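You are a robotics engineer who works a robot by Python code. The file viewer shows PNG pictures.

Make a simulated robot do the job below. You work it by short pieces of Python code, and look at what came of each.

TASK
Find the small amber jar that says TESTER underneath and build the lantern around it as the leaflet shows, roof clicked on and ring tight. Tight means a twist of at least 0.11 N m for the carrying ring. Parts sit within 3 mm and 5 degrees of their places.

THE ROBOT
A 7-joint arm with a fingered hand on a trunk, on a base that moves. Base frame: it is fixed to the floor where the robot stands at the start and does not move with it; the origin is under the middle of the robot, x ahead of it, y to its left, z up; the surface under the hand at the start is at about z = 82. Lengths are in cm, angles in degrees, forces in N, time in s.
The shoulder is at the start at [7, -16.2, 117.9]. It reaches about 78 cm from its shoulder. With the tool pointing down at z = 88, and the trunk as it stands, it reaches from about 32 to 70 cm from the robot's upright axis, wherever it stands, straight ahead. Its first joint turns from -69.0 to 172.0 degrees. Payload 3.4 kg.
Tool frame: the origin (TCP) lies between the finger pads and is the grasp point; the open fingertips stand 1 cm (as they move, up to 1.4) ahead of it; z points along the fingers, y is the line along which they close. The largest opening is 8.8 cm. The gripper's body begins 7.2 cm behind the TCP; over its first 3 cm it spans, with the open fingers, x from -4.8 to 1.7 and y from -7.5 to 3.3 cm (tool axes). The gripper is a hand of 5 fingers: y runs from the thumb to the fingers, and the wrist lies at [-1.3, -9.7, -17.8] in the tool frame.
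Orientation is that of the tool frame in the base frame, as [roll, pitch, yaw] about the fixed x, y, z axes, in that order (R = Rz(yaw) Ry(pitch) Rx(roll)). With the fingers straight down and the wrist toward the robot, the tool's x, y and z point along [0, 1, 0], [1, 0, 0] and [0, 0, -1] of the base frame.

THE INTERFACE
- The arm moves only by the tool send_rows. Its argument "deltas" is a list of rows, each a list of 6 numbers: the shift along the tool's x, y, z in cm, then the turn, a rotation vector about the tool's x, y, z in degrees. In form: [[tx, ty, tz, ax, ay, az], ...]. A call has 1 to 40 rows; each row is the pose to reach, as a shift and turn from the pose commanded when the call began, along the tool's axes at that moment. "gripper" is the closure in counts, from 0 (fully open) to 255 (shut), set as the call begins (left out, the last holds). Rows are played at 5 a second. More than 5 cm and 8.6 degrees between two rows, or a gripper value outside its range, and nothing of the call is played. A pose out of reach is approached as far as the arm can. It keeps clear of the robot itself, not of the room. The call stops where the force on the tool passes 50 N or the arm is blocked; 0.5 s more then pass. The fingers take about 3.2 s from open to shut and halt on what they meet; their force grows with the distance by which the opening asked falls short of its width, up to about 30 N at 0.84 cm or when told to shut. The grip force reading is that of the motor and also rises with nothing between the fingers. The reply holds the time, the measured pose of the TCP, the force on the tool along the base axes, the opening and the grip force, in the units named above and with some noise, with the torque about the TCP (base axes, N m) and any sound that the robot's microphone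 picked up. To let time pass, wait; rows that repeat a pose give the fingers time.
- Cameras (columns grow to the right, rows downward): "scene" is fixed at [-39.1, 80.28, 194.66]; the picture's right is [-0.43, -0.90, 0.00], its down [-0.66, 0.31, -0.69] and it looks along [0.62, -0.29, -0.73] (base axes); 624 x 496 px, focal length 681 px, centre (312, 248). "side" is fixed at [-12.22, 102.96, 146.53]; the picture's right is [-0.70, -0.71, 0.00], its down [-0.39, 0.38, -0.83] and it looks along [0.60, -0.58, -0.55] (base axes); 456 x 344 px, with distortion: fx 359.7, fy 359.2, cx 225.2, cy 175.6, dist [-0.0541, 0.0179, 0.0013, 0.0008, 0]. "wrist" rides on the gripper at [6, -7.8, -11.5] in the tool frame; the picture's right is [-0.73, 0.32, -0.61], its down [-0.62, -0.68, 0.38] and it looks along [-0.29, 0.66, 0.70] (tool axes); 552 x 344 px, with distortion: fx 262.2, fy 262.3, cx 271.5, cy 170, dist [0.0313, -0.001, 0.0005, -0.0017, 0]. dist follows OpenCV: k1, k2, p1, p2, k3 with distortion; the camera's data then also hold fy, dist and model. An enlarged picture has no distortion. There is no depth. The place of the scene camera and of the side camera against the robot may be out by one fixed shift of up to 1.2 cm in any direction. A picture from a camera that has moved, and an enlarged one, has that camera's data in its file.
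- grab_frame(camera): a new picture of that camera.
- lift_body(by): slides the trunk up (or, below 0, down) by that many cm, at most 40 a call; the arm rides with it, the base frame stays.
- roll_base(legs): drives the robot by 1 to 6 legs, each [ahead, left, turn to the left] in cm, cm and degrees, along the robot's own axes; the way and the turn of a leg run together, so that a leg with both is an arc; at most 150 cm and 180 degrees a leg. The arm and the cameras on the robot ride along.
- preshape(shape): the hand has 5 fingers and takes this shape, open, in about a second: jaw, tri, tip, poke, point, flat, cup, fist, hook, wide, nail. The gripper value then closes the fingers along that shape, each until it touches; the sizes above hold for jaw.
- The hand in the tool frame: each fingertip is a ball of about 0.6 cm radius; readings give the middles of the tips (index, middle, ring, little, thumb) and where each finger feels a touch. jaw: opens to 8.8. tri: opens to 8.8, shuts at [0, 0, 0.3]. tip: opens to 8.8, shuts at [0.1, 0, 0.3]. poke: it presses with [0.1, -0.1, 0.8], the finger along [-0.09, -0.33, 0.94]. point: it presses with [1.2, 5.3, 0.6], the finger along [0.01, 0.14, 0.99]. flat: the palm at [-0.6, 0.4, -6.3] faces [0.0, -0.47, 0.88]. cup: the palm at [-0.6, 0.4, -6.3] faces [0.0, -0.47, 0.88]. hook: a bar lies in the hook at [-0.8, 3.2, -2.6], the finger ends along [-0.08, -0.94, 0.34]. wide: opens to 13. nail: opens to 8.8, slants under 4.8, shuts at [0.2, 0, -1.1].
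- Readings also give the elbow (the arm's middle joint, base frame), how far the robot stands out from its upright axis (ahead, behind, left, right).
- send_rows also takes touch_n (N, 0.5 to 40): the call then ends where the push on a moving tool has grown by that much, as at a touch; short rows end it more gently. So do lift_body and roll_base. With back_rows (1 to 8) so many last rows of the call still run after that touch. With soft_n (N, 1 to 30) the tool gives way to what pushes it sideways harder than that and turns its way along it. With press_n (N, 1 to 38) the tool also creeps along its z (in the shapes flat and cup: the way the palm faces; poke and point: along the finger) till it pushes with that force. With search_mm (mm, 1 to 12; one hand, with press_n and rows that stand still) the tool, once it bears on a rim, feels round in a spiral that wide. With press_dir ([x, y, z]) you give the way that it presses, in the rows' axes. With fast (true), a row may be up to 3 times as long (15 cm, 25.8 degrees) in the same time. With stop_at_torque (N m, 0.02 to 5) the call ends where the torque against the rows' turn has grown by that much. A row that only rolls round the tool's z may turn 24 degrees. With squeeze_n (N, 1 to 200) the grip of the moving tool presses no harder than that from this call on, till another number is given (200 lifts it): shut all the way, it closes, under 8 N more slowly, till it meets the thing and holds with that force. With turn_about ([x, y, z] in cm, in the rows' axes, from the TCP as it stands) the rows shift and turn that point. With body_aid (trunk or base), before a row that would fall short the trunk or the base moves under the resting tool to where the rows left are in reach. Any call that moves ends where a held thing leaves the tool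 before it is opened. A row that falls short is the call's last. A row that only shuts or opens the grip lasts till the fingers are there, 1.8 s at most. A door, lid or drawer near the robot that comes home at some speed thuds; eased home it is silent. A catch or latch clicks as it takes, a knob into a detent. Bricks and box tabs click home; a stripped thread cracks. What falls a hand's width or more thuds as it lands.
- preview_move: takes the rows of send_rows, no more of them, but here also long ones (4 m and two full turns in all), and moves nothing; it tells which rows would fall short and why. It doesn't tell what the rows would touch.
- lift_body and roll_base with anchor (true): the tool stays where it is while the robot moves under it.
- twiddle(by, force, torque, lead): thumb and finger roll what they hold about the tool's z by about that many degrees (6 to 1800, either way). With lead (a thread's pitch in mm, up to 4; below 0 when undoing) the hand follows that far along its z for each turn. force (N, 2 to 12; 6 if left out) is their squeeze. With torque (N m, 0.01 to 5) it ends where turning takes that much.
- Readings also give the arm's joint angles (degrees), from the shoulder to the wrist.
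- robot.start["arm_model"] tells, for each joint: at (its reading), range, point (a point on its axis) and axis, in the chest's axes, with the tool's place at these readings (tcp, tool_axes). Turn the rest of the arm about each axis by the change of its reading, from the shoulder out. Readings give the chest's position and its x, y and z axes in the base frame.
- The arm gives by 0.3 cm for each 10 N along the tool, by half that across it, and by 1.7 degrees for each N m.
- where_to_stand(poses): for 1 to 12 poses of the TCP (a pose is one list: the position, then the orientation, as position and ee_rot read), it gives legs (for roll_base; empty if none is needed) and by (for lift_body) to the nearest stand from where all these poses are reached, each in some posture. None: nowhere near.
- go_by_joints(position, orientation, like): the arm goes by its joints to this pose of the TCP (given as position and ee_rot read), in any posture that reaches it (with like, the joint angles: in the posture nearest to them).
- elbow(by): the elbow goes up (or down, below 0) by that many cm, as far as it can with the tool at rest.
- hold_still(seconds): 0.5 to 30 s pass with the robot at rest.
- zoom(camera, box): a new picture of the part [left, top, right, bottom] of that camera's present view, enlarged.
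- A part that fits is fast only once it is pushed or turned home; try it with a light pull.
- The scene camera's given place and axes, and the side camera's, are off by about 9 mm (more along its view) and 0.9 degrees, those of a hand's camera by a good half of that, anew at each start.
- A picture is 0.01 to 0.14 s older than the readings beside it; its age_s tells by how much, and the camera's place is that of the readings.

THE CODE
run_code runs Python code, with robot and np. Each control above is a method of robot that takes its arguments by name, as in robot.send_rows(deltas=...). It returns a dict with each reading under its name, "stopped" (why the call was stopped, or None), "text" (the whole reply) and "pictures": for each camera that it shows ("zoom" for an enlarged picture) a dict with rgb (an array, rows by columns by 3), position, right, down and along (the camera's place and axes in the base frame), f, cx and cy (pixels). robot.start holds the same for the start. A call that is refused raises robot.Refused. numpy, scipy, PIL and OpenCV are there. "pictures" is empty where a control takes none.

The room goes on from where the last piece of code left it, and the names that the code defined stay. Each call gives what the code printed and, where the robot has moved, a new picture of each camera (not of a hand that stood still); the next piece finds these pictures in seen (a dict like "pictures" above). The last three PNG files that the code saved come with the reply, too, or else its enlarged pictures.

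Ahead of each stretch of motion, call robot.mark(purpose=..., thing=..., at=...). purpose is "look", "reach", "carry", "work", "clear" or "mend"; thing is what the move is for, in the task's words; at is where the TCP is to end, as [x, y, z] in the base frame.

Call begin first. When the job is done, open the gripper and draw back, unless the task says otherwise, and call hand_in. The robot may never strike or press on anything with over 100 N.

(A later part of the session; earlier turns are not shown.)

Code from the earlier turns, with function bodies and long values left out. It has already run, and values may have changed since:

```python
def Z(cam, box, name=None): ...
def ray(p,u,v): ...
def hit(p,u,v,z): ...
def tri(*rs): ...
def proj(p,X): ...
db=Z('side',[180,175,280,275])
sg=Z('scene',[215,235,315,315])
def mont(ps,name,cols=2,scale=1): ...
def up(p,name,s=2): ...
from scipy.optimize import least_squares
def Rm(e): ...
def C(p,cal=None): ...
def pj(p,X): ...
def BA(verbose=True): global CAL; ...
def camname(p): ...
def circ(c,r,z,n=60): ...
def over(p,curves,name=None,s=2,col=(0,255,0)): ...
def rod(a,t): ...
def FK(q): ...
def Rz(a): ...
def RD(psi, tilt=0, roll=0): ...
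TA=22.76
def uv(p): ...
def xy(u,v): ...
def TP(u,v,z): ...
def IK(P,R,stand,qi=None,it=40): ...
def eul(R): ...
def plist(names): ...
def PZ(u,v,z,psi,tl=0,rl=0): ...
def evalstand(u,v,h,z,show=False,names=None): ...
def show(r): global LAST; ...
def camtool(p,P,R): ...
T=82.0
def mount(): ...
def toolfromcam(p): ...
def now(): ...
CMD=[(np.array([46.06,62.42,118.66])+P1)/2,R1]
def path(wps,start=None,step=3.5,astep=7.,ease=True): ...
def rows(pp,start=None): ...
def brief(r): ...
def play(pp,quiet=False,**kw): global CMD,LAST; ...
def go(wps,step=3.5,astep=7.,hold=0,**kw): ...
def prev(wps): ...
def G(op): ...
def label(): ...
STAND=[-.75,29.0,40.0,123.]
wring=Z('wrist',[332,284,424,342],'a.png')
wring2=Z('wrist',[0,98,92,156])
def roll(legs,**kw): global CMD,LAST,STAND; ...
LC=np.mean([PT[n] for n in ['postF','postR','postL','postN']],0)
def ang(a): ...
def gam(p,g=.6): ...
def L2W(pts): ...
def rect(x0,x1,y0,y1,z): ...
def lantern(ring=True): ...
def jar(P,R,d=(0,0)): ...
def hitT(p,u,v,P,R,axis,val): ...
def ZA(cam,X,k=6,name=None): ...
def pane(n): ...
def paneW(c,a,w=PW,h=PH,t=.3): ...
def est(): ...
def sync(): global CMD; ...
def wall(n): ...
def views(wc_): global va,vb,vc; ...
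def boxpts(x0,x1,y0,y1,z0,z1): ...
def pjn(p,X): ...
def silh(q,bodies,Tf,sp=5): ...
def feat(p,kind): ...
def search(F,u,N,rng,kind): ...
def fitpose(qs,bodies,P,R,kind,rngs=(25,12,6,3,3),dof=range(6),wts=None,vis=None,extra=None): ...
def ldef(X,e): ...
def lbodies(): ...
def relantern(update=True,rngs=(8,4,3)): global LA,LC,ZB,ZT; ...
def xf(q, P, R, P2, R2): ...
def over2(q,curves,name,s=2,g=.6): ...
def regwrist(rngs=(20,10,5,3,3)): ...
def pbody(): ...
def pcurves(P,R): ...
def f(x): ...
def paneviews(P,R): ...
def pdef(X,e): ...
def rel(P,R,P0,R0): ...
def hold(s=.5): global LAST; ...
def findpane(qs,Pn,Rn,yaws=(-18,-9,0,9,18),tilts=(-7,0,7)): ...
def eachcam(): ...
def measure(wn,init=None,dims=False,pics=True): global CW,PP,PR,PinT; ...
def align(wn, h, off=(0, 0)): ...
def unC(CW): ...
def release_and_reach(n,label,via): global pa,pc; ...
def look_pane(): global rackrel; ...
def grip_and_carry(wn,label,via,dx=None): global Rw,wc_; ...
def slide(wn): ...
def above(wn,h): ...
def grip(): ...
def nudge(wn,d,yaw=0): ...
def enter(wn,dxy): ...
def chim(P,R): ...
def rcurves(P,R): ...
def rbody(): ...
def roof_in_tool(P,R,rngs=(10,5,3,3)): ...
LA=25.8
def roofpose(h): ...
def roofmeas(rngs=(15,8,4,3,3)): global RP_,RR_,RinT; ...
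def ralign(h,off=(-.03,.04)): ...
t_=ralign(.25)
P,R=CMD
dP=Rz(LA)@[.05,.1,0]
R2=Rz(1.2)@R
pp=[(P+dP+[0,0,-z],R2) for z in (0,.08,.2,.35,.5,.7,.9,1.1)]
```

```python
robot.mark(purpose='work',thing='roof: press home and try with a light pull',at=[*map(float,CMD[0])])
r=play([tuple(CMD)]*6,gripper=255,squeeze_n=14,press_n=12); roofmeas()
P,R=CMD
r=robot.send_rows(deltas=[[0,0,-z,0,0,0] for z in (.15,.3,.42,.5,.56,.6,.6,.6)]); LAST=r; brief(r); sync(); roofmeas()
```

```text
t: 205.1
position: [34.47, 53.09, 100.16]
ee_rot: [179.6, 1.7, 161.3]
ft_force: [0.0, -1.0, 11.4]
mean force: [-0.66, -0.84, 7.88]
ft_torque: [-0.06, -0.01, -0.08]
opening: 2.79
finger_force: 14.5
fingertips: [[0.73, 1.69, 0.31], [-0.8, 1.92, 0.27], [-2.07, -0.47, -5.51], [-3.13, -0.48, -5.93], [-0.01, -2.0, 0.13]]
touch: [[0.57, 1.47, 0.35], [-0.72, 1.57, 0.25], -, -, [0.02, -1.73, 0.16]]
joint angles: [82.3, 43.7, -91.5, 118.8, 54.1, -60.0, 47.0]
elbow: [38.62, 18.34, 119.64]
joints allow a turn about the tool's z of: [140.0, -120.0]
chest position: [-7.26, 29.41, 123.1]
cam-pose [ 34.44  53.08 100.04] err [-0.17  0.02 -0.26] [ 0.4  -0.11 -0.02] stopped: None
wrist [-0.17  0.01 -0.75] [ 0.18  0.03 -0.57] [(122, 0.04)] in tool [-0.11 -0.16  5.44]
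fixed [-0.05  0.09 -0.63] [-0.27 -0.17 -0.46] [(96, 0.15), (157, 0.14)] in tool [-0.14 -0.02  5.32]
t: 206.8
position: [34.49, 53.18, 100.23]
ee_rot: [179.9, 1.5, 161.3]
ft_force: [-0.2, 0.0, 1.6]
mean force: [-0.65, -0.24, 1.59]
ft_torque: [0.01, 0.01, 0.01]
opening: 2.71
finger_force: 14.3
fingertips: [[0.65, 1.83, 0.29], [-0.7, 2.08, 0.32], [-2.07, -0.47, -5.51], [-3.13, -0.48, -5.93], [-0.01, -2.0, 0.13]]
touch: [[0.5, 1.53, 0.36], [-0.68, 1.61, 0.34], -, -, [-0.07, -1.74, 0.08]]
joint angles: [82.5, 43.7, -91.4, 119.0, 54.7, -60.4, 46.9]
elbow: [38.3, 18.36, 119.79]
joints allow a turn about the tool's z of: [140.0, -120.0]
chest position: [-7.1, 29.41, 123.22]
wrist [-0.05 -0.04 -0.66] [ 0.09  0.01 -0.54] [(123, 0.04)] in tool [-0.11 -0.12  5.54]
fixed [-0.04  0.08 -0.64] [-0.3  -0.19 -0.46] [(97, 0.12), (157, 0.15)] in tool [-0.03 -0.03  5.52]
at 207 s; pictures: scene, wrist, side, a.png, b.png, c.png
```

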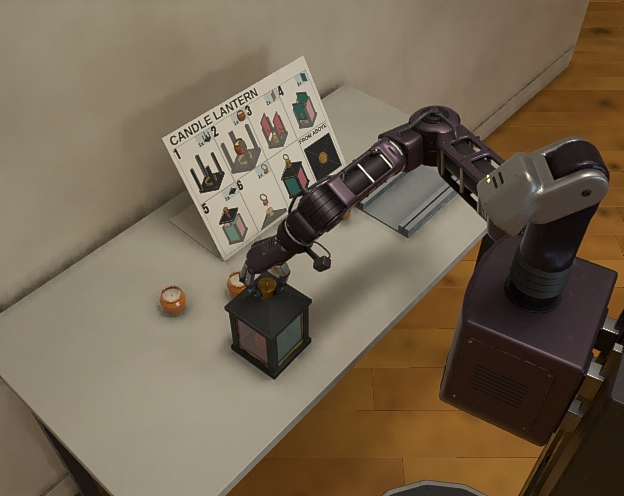

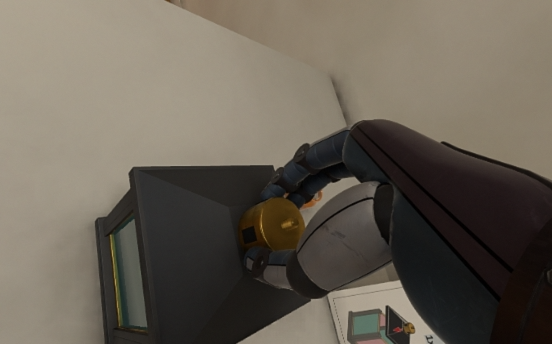

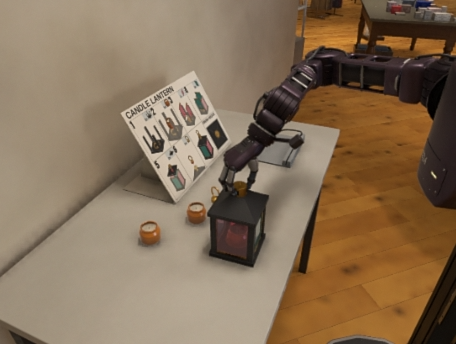

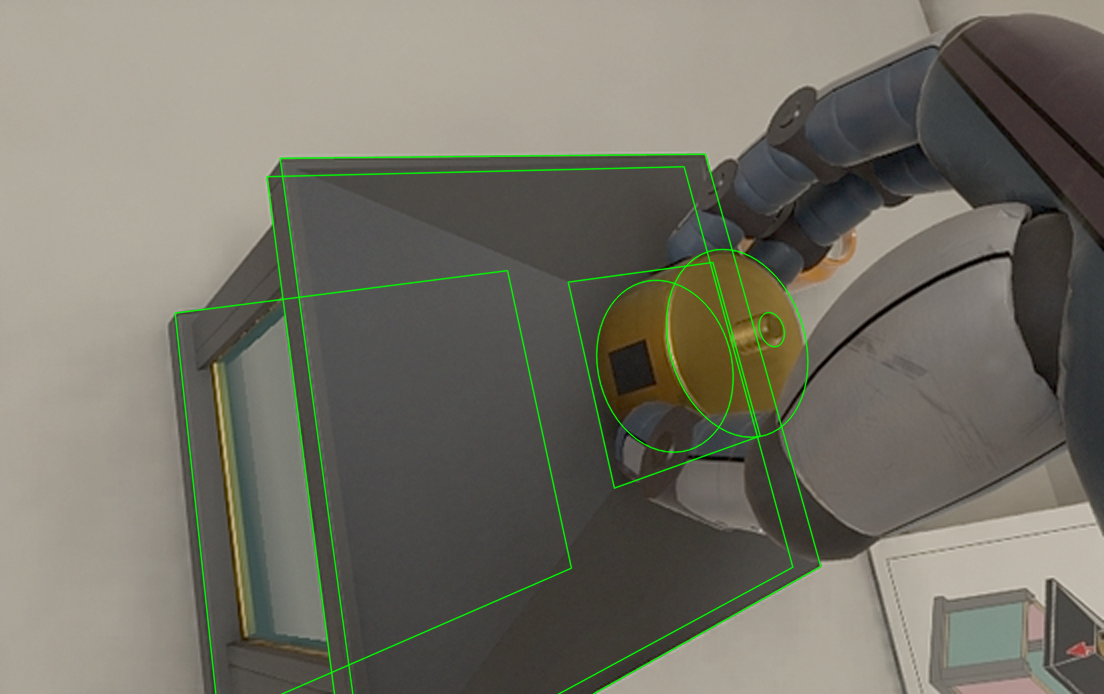

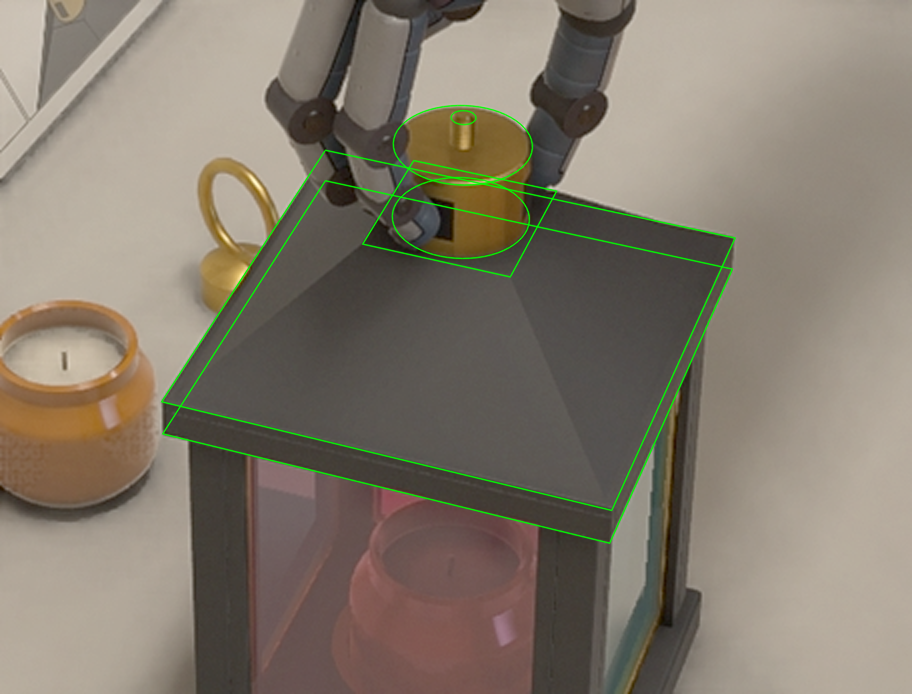

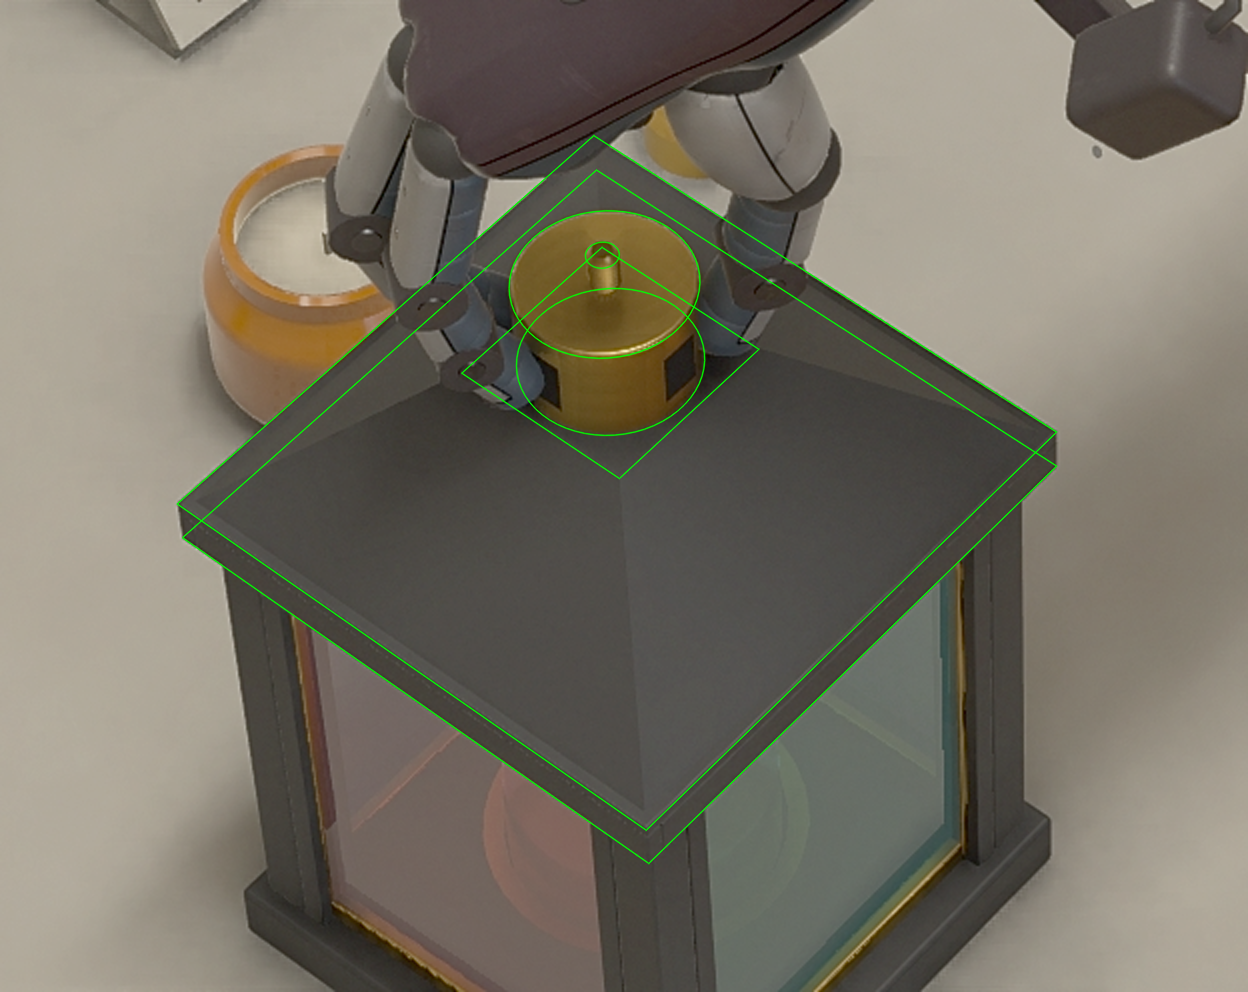

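```python
r=robot.send_rows(deltas=[[0,0,-z,0,0,0] for z in (.15,.28,.36,.36,.36,.36)]); LAST=r; brief(r); sync(); roofmeas()
ROOF=(RP_.copy(),RR_.copy())
# ring: fit from the earlier pictures
def cyl(r,z0,z1,n=48):
    a=np.linspace(0,2*np.pi,n,endpoint=False); return np.concatenate([np.stack([r*np.cos(a),r*np.sin(a),np.full(n,z)],1) for z in (z0,z1)])
sg2=C(sg); 
X,res=tri(ray(C(sg),383.5,196),ray(C(wring),301,196),ray(C(db),177.5,78.5)); print(X,res)
```

```text
t: 208.1
position: [34.48, 53.11, 100.27]
ee_rot: [180.0, 1.5, 161.3]
ft_force: [-2.0, -0.1, -6.1]
mean force: [-1.83, -0.01, -5.97]
ft_torque: [0.0, 0.02, -0.01]
opening: 2.67
finger_force: 13.4
fingertips: [[0.65, 1.83, 0.29], [-0.7, 2.08, 0.32], [-2.07, -0.47, -5.51], [-3.13, -0.48, -5.93], [0.01, -2.12, 0.22]]
touch: [[0.5, 1.47, 0.31], [-0.75, 1.54, 0.27], -, -, [0.02, -1.63, 0.18]]
joint angles: [82.6, 43.8, -91.3, 119.1, 55.0, -60.5, 46.8]
elbow: [38.89, 18.26, 119.96]
joints allow a turn about the tool's z of: [140.0, -120.0]
chest position: [-7.05, 29.45, 123.21]
wrist [-0.12  0.   -0.64] [ 0.19  0.08 -0.49] [(120, 0.04)] in tool [-0.09 -0.12  5.63]
fixed [-0.04  0.08 -0.64] [-0.29 -0.17 -0.47] [(100, 0.12), (156, 0.13)] in tool [-0.09 -0.01  5.63]
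[52.71 43.97 83.05] [0.07, 0.1, 0.11]
at 208 s; pictures: scene, wrist, side, a.png, b.png, c.png
```

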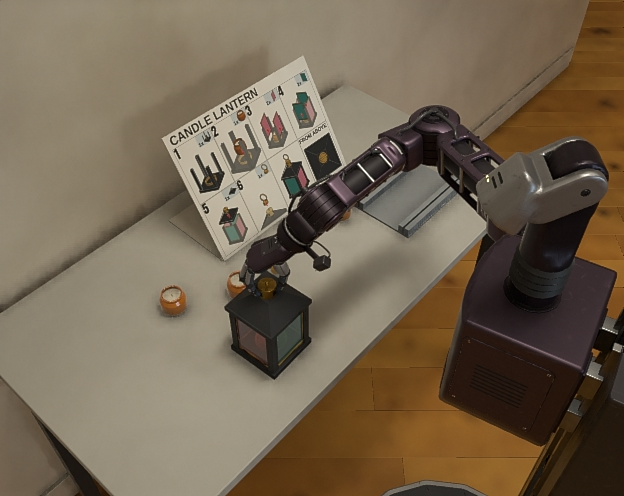

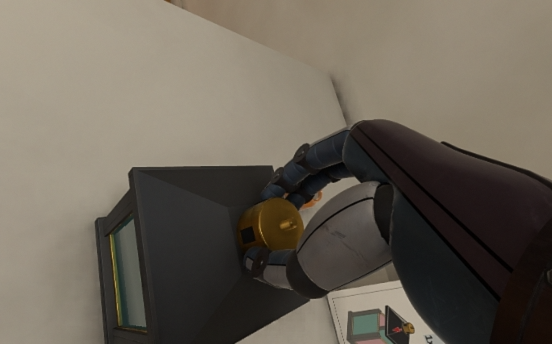

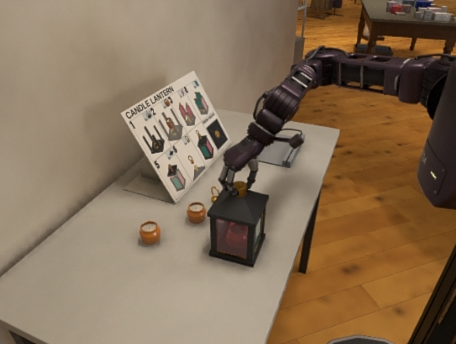

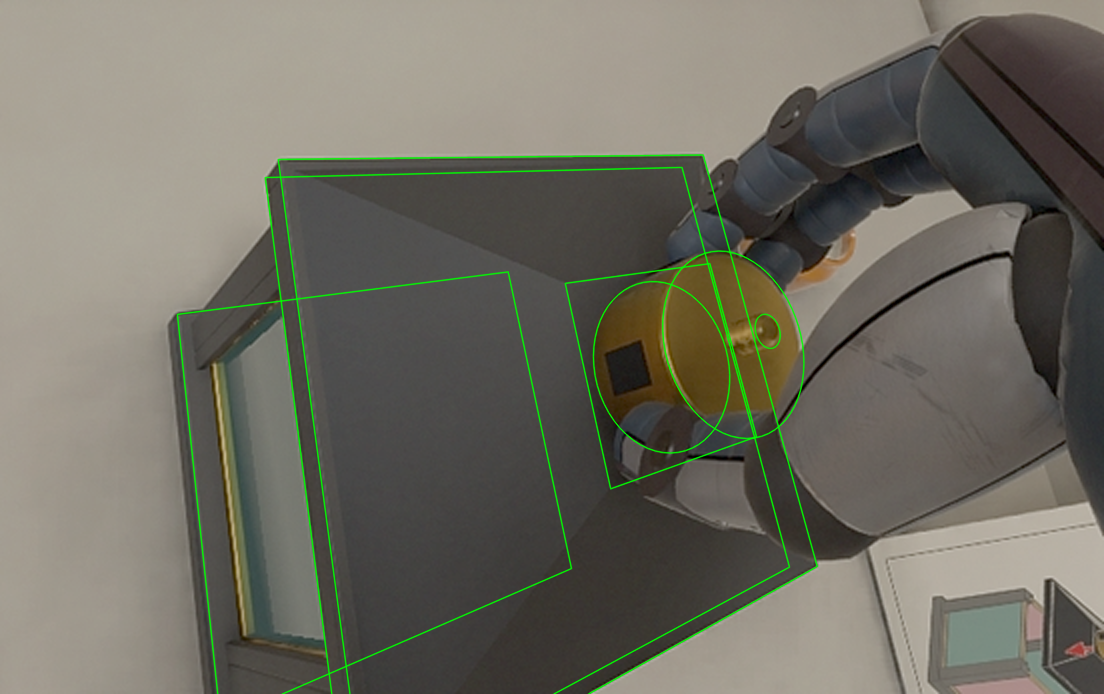

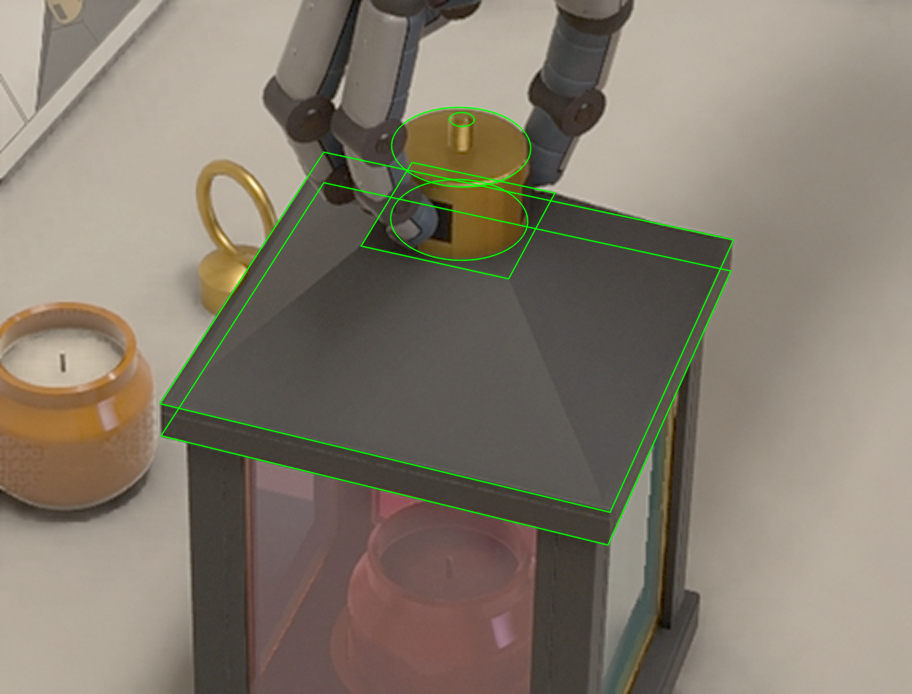

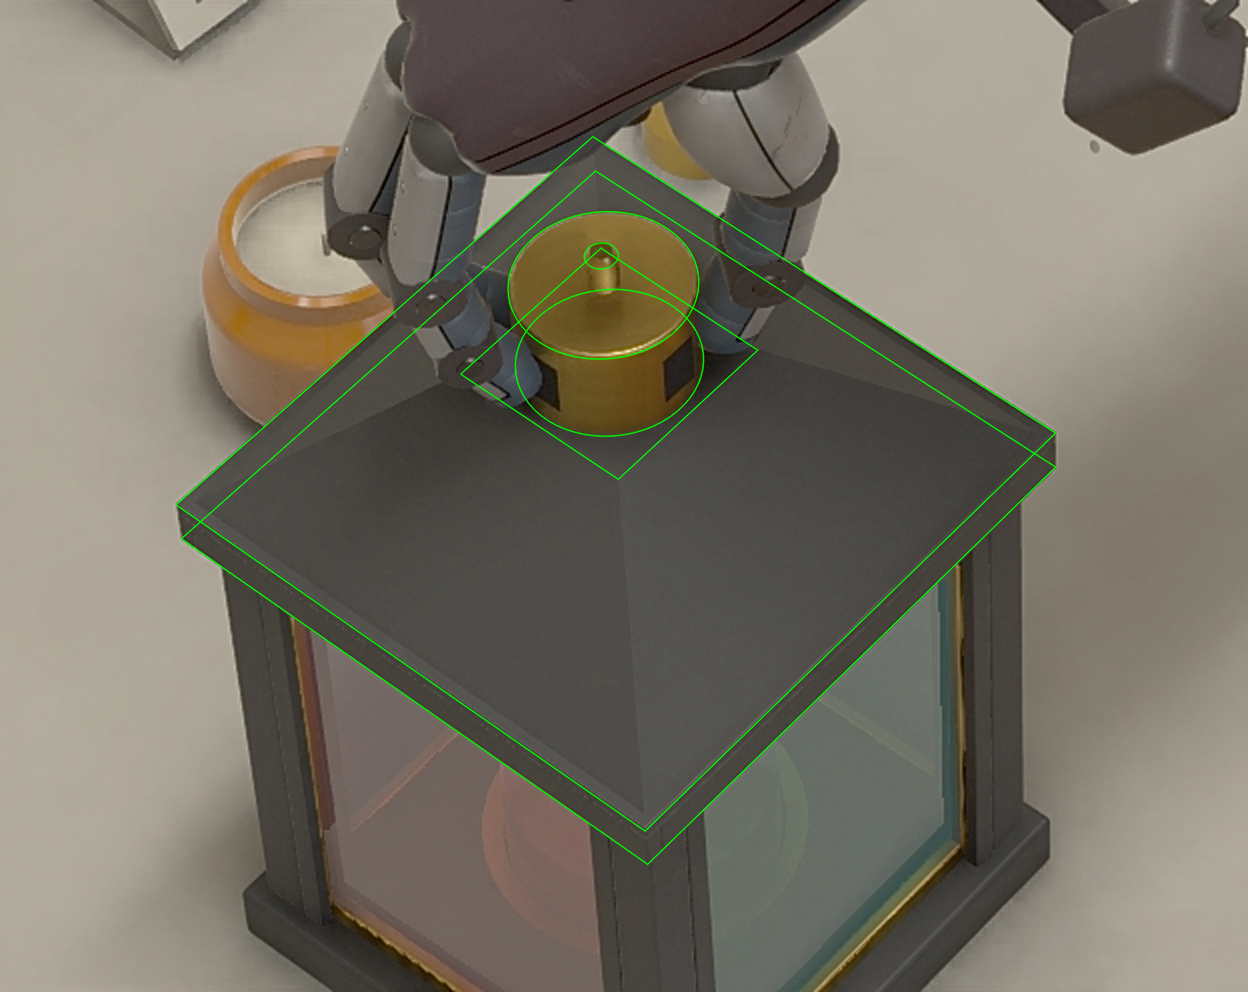

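```python
STUD=ROOF[0]+ROOF[1]@[0,0,7.15]
a1=over2(C(ZA('wrist',STUD-[0,0,.4],14)),[],None,1); a2=over2(C(ZA('side',STUD-[0,0,.4],16)),[],None,1); mont([a1,a2],'c.png')
CR,CH=1.3,1.2
qs=[C(sg),C(db),C(wring),C(wring2)]
P,R,info,ex=fitpose(qs[:2],[cyl(CR,0,CH)],np.array([*X[:2],T]),np.eye(3),'gold',(8,4,3),dof=(0,1),extra=(2,lambda X,e:X*[1+e[0]/CR,1+e[0]/CR,1+e[1]/CH])); print(P,info,ex)
GC=P
def hoop(P,R,rm=1.6,zc=2.9,n=50):
    a=np.linspace(0,2*np.pi,n); return np.stack([rm*np.cos(a),0*a,zc+rm*np.sin(a)],1)@R.T+P
def gcurves(P,R,**k): return [circ([0,0],CR,z)@R.T+P for z in (0,CH)]+[hoop(P,R,**k)]
pts=[(0,[(367,108),(362,125),(368,158),(379,183),(398,190),(393,155),(381,122)]),(1,[(172,42),(164,52),(170,68),(190,70),(186,52)]),(2,[(280,67),(335,78),(346,110),(325,155),(260,195),(205,205),(163,175),(175,125),(225,82)])]
def f(x):
    out=[]
    for i,L in pts:
        U=pjn(qs[i],hoop(GC+([x[3],x[4],0] if i==2 else 0),Rz(x[0]),x[1],x[2],1500))
        out+=[np.linalg.norm(U-p,axis=1).min() for p in L]
    return np.array(out+[x[3]*5,x[4]*5])
s=min([least_squares(f,[a0,1.6,2.9,0,0],diff_step=None,x_scale=[10,.1,.1,.1,.1]) for a0 in range(-90,90,30)],key=lambda s:s.cost); print(s.x,s.cost)
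GA,HRm,HZ=s.x[:3]
mont([over2(q,gcurves(GC,Rz(GA),rm=HRm,zc=HZ),None,1) for q in qs],'a.png'); print(uv(GC),GA-TA)
```

```text
[52.7  44.07 82.  ] [(51, 0.16), (47, 0.41)] [-0.02 -0.06]
[-1.04  1.71  3.21 -0.03 -0.13] 9.158785496264722
[65.65 20.25] -23.803674463376034
at 208 s; pictures: c.png, a.png
```

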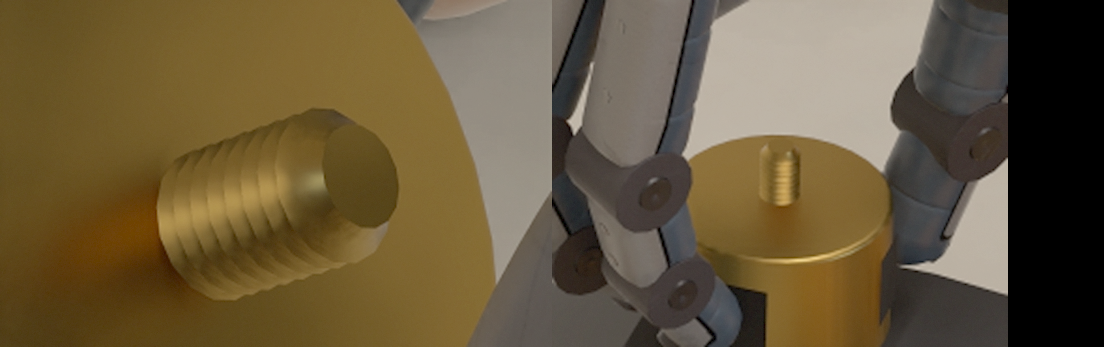

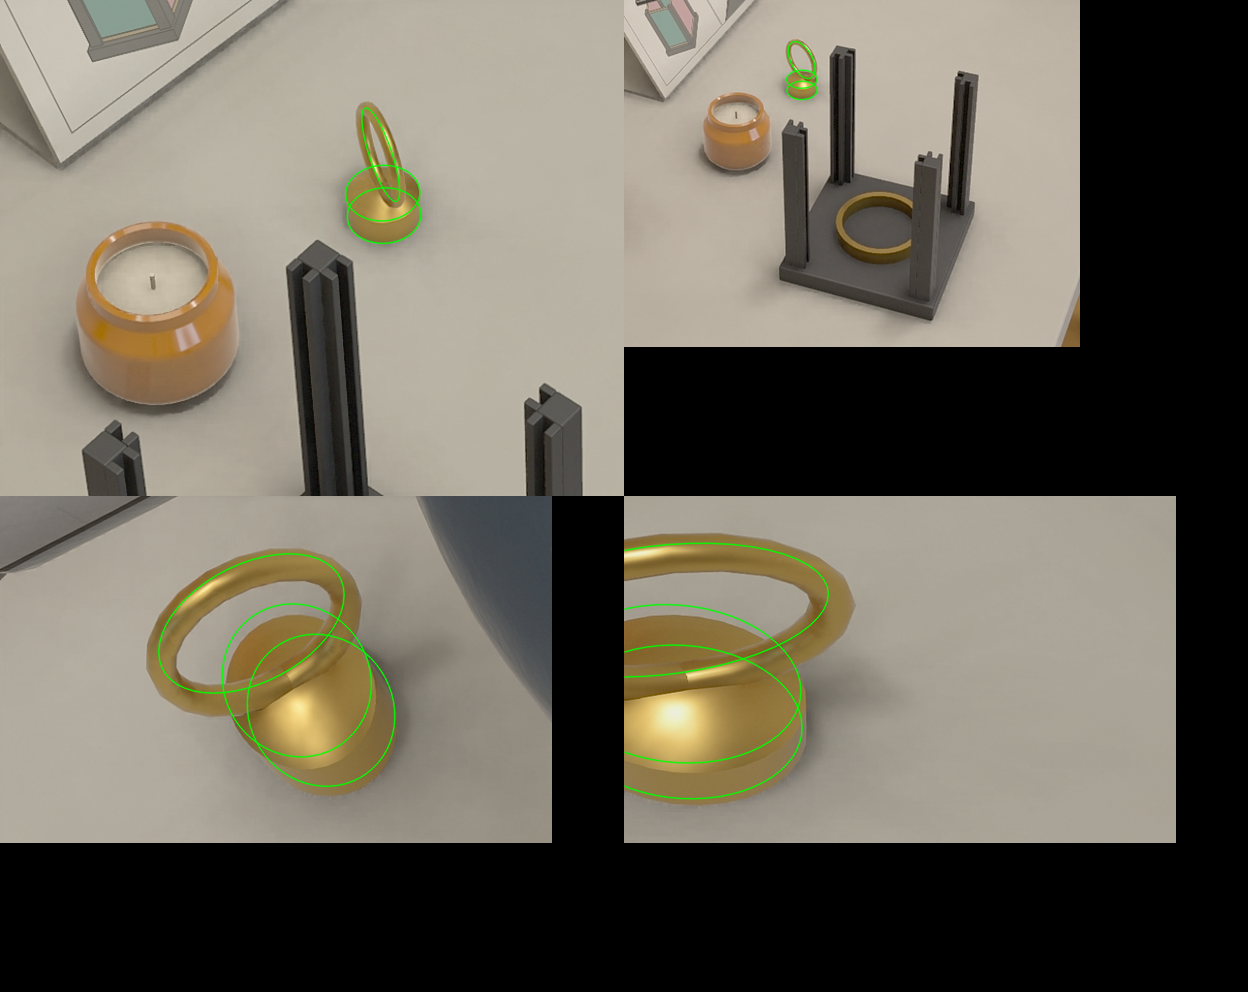

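```python
CR,CH=1.28,1.15
robot.mark(purpose='clear',thing='roof',at=[*map(float,CMD[0]+[0,0,4.5])])
play([(CMD[0]-[0,0,.25],CMD[1])],gripper=G(4.8),quiet=True); sync()
GRG=[np.array([*GC[:2],T+1.05]),RD(GA+32)]
w=[(CMD[0]+[0,0,4.2],CMD[1]),PZ(58,29,104.5,35),PZ(65,20.5,99,12),(GRG[0]+[0,0,6.5],GRG[1])]
prev(w+[tuple(GRG)])
robot.mark(purpose='reach',thing='carrying ring',at=[*map(float,GRG[0])])
r=go(w,step=3)
Pn,Rn=now(); q=C(ZA('wrist',GC+[0,0,2.5],3.5))
P,R,info=fitpose([q],[cyl(CR,0,CH)],GC+[0,0,.05],np.eye(3),'gold',(12,6,3),dof=(0,1)); print(P-GC,info,rel(P,R,Pn,Rn)[0])
over2(q,gcurves(P,Rz(GA),rm=HRm,zc=HZ),'a.png');
```

```text
cam-pose [ 34.33  53.02 100.3 ] err [-0.17 -0.08  0.24] [ 0.09 -0.03 -0.04] stopped: None
every row is in reach
fingertips at the last pose, as now bent (base frame): [[54.9, 46.3, 82.8], [55.8, 45.0, 82.7], [53.5, 42.1, 88.5], [54.0, 41.3, 88.9], [50.3, 42.6, 82.8]]
t: 212.4
position: [52.99, 44.05, 89.49]
ee_rot: [-179.9, 0.1, 121.2]
ft_force: [0.8, 0.0, 1.2]
ft_torque: [-0.02, 0.0, 0.02]
opening: 4.88
finger_force: 0.0
fingertips: [[0.7, 3.01, 0.31], [-0.72, 3.09, 0.39], [-2.06, -0.57, -4.6], [-2.99, -0.59, -5.16], [0.01, -3.1, 0.2]]
joint angles: [69.9, 49.6, -91.5, 90.1, 42.5, -51.4, 62.9]
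elbow: [37.0, 14.38, 115.46]
joints allow a turn about the tool's z of: [100.0, -30.0]
chest position: [-7.03, 29.41, 123.13]
cam-pose [53.   44.06 89.51] err [ 0.29 -0.02 -0.04] [-0.21  0.04  0.31] stopped: None
[-0.05 -0.08  0.05] [(42, 0.41)] [ 0.14 -0.31  7.46]
at 212 s; pictures: scene, wrist, side, a.png
```

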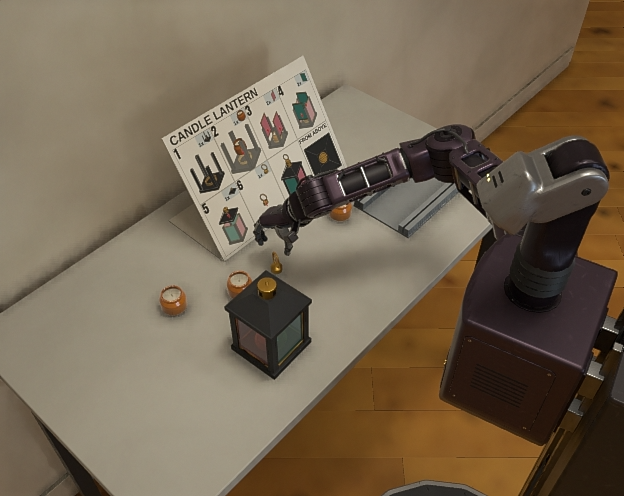

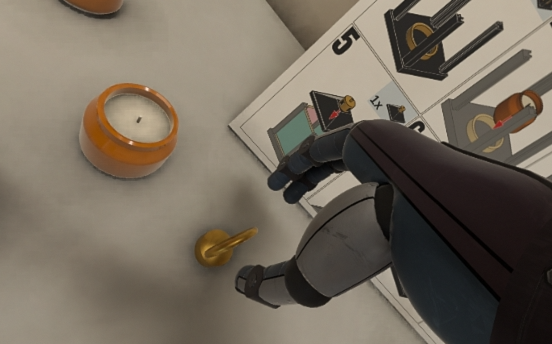

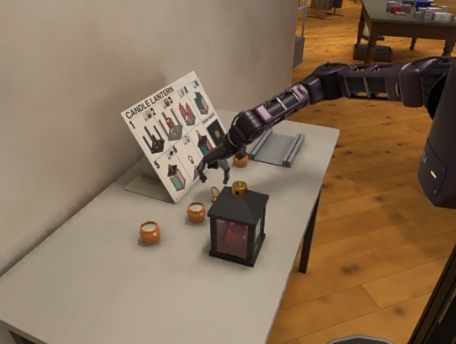

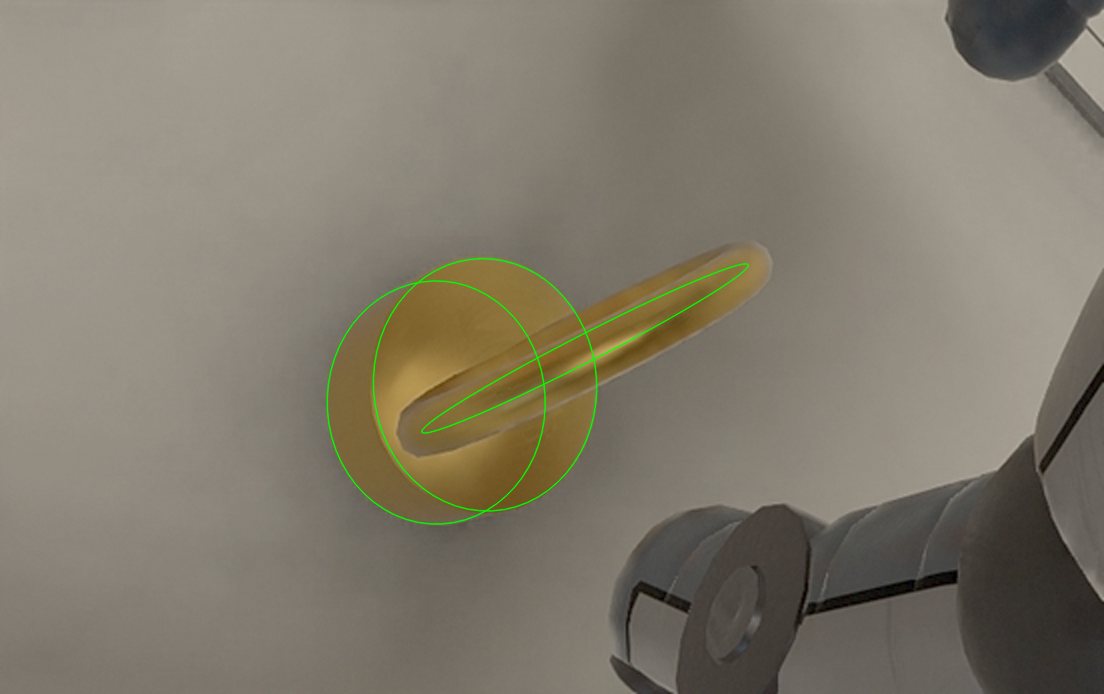

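```python
P,R=CMD
r=go([(P+R@[.24,-.27,2],R),(P+R@[.24,-.27,5.6],R),(P+R@[.24,-.27,6.4],R)],step=.9,touch_n=2)
Pn,Rn=now(); q=C(ZA('wrist',GC+[0,0,2.5],3.5))
P,R,info=fitpose([q],[cyl(CR,0,CH)],GC+[0,0,.05],np.eye(3),'gold',(12,6,3),dof=(0,1)); print(P-GC,info,rel(P,R,Pn,Rn)[0])
over2(q,gcurves(P,Rz(GA),rm=HRm,zc=HZ),'a.png')
mont([over2(C(ZA('side',GC+[0,0,3],8)),[],None,1),over2(C(ZA('scene',GC+[0,0,3],8)),[],None,1)],'b.png')
```

```text
t: 215.3
position: [52.68, 44.2, 83.19]
ee_rot: [-179.9, 0.1, 121.3]
ft_force: [0.1, -0.3, 0.1]
ft_torque: [0.02, -0.01, -0.01]
opening: 4.88
finger_force: 0.1
fingertips: [[0.7, 3.01, 0.31], [-0.72, 3.09, 0.39], [-2.06, -0.57, -4.6], [-2.99, -0.59, -5.16], [0.01, -3.1, 0.2]]
joint angles: [63.8, 45.6, -93.6, 82.6, 36.1, -44.5, 67.2]
elbow: [36.57, 16.14, 112.63]
joints allow a turn about the tool's z of: [100.0, -20.0]
chest position: [-7.23, 29.41, 122.96]
cam-pose [52.68 44.21 83.09] err [ 0.33  0.07 -0.06] [-0.13 -0.01  0.36] stopped: None
[-0.07  0.05  0.05] [(45, 0.35)] [-0.05 -0.09  1.04]
at 215 s; pictures: scene, wrist, side, a.png, b.png
```

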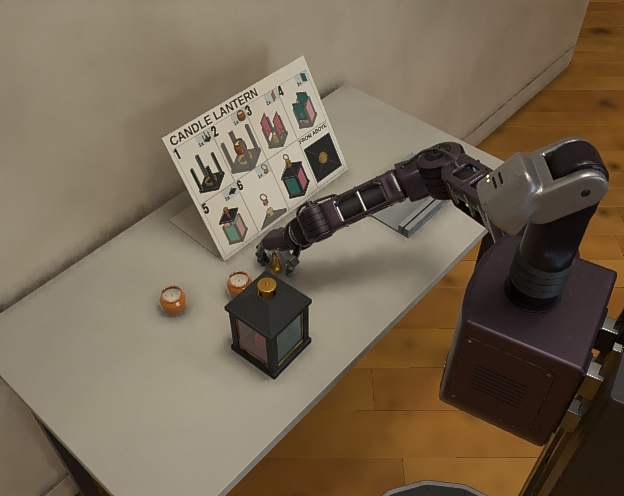

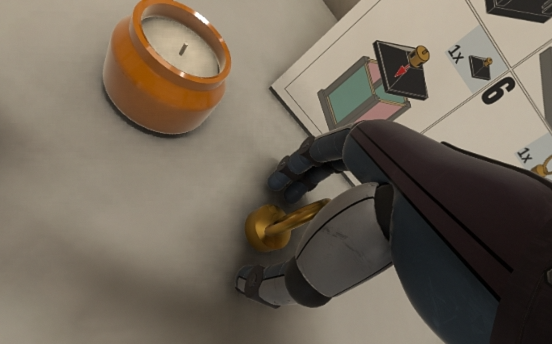

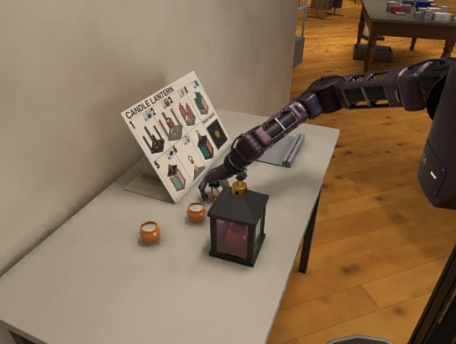

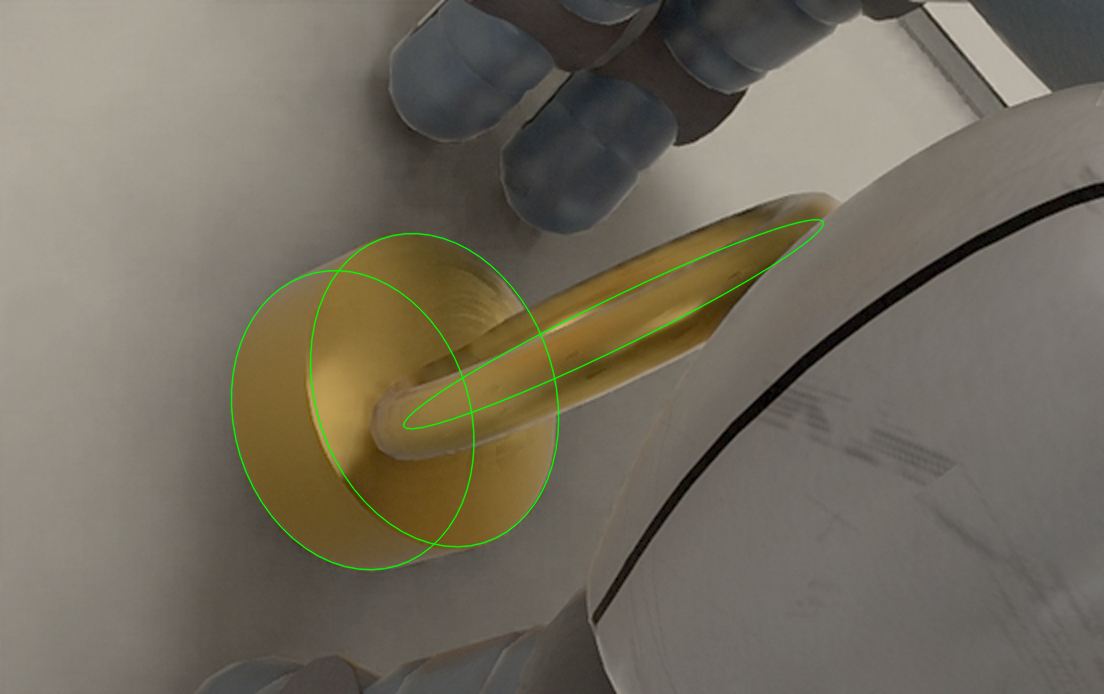

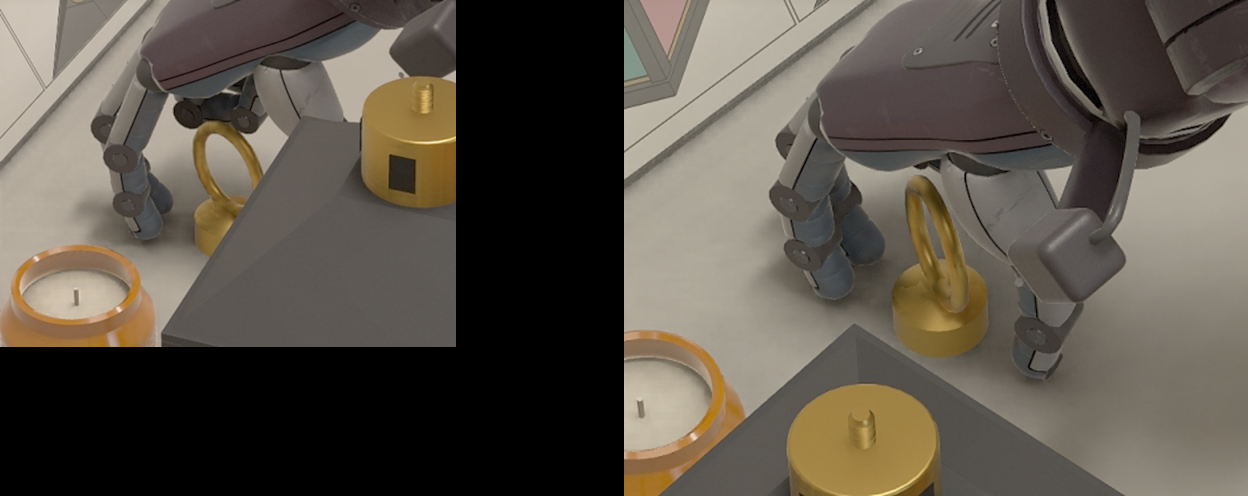

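```python
r=play([tuple(CMD)],gripper=255,squeeze_n=6)
def sph(c,r,n=14):
    out=[]
    for th in np.linspace(-np.pi/2,np.pi/2,9):
        a=np.linspace(0,2*np.pi,n,endpoint=False); out.append(np.stack([np.cos(th)*np.cos(a),np.cos(th)*np.sin(a),np.full(n,np.sin(th))],1))
    return np.concatenate(out)*r+c
def gbody():
    return [cyl(CR,0,CH),np.concatenate([sph(c,.25) for c in hoop(np.zeros(3),np.eye(3),1.69,HZ,41)[:-1]])]
GB=gbody()
def gc(P,R): return gcurves(P,R,rm=HRm,zc=HZ)
Pn,Rn=now(); q=C(ZA('wrist',GC+[0,0,2.5],3.5)); q2=C(ZA('scene',GC+[0,0,3],8)); q3=C(ZA('side',GC+[0,0,3],8))
P,R,info=fitpose([q],GB,P,Rz(GA),'gold',(12,6,3),dof=(0,1,5)); print(P-GC,eul(R),info,rel(P,R,Pn,Rn)[0])
GinT=(Rn.T@(P-Pn),Rn.T@R)
over2(q,gc(P,R),'a.png'); mont([over2(q3,gc(P,R),None,1),over2(q2,gc(P,R),None,1)],'b.png')
print(STUD)
for p0,p1 in ((135,-45),(150,-30),(165,-15)):
    S=STUD+[0,0,1.5]
    w=[(CMD[0]+[0,0,14],CMD[1]),PZ(62,24,105,60),(S,RD(TA+p0))]+[(S,RD(TA+a)) for a in np.linspace(p0,p1,10)[1:]]
    print(p0,p1,robot.preview_move(deltas=rows(w))['text'].split('\n')[0])
qq=None
for a in range(165,-50,-30):
    qq,e,el=IK(S,RD(TA+a),STAND,qq); print(a,qq,round(e,2))
```

```text
t: 217.5
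position: [52.67, 44.18, 83.19]
ee_rot: [-179.9, 0.2, 121.3]
ft_force: [0.6, -0.3, 0.0]
mean force: [0.06, 0.09, 0.12]
ft_torque: [0.01, 0.01, 0.02]
opening: 1.88
finger_force: 4.4
fingertips: [[0.65, 1.38, 0.24], [-0.76, 1.3, 0.45], [-2.18, -0.55, -5.11], [-3.05, -0.61, -5.49], [0.09, -1.97, 0.12]]
touch: [[0.42, 1.04, 0.31], [-0.55, 1.02, 0.28], -, -, [0.1, -1.49, 0.19]]
joint angles: [63.8, 45.6, -93.6, 82.6, 36.0, -44.6, 67.2]
elbow: [36.56, 15.83, 112.61]
joints allow a turn about the tool's z of: [100.0, -20.0]
chest position: [-7.24, 29.41, 122.96]
cam-pose [52.67 44.19 83.09] err [ 0.32  0.05 -0.06] [-0.15 -0.02  0.33] stopped: None
[-0.33 -0.01  0.05] [ 0.    0.   -8.67] [(68, 0.47)] [ 0.04 -0.32  1.04]
[ 34.7   53.03 101.86]
135 -45 every row is in reach
150 -30 every row is in reach
165 -15 every row is in reach
165 [ 110.85   11.21 -139.3    67.63  164.    -81.   -127.43] 0.19
135 [  95.88   30.52 -104.19   79.97  134.52  -72.56  -83.6 ] 0.01
105 [ 89.18  40.38 -92.83  95.37 114.61 -58.5  -45.5 ] 0.0
75 [ 88.    45.29 -91.49 109.55  86.42 -50.72   2.26] 0.0
45 [  96.26   43.11 -102.14  119.39   60.4   -55.96   54.67] 0.0
15 [ 112.28   30.16 -121.28  121.99   55.85  -64.71  100.89] 0.01
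-15 [ 122.49   12.65 -133.05  116.39   72.57  -67.77  131.67] 0.01
-45 [ 125.23    0.16 -138.66  104.54   97.04  -70.41  146.02] 0.01
at 217 s; pictures: scene, wrist, side, a.png, b.png
```

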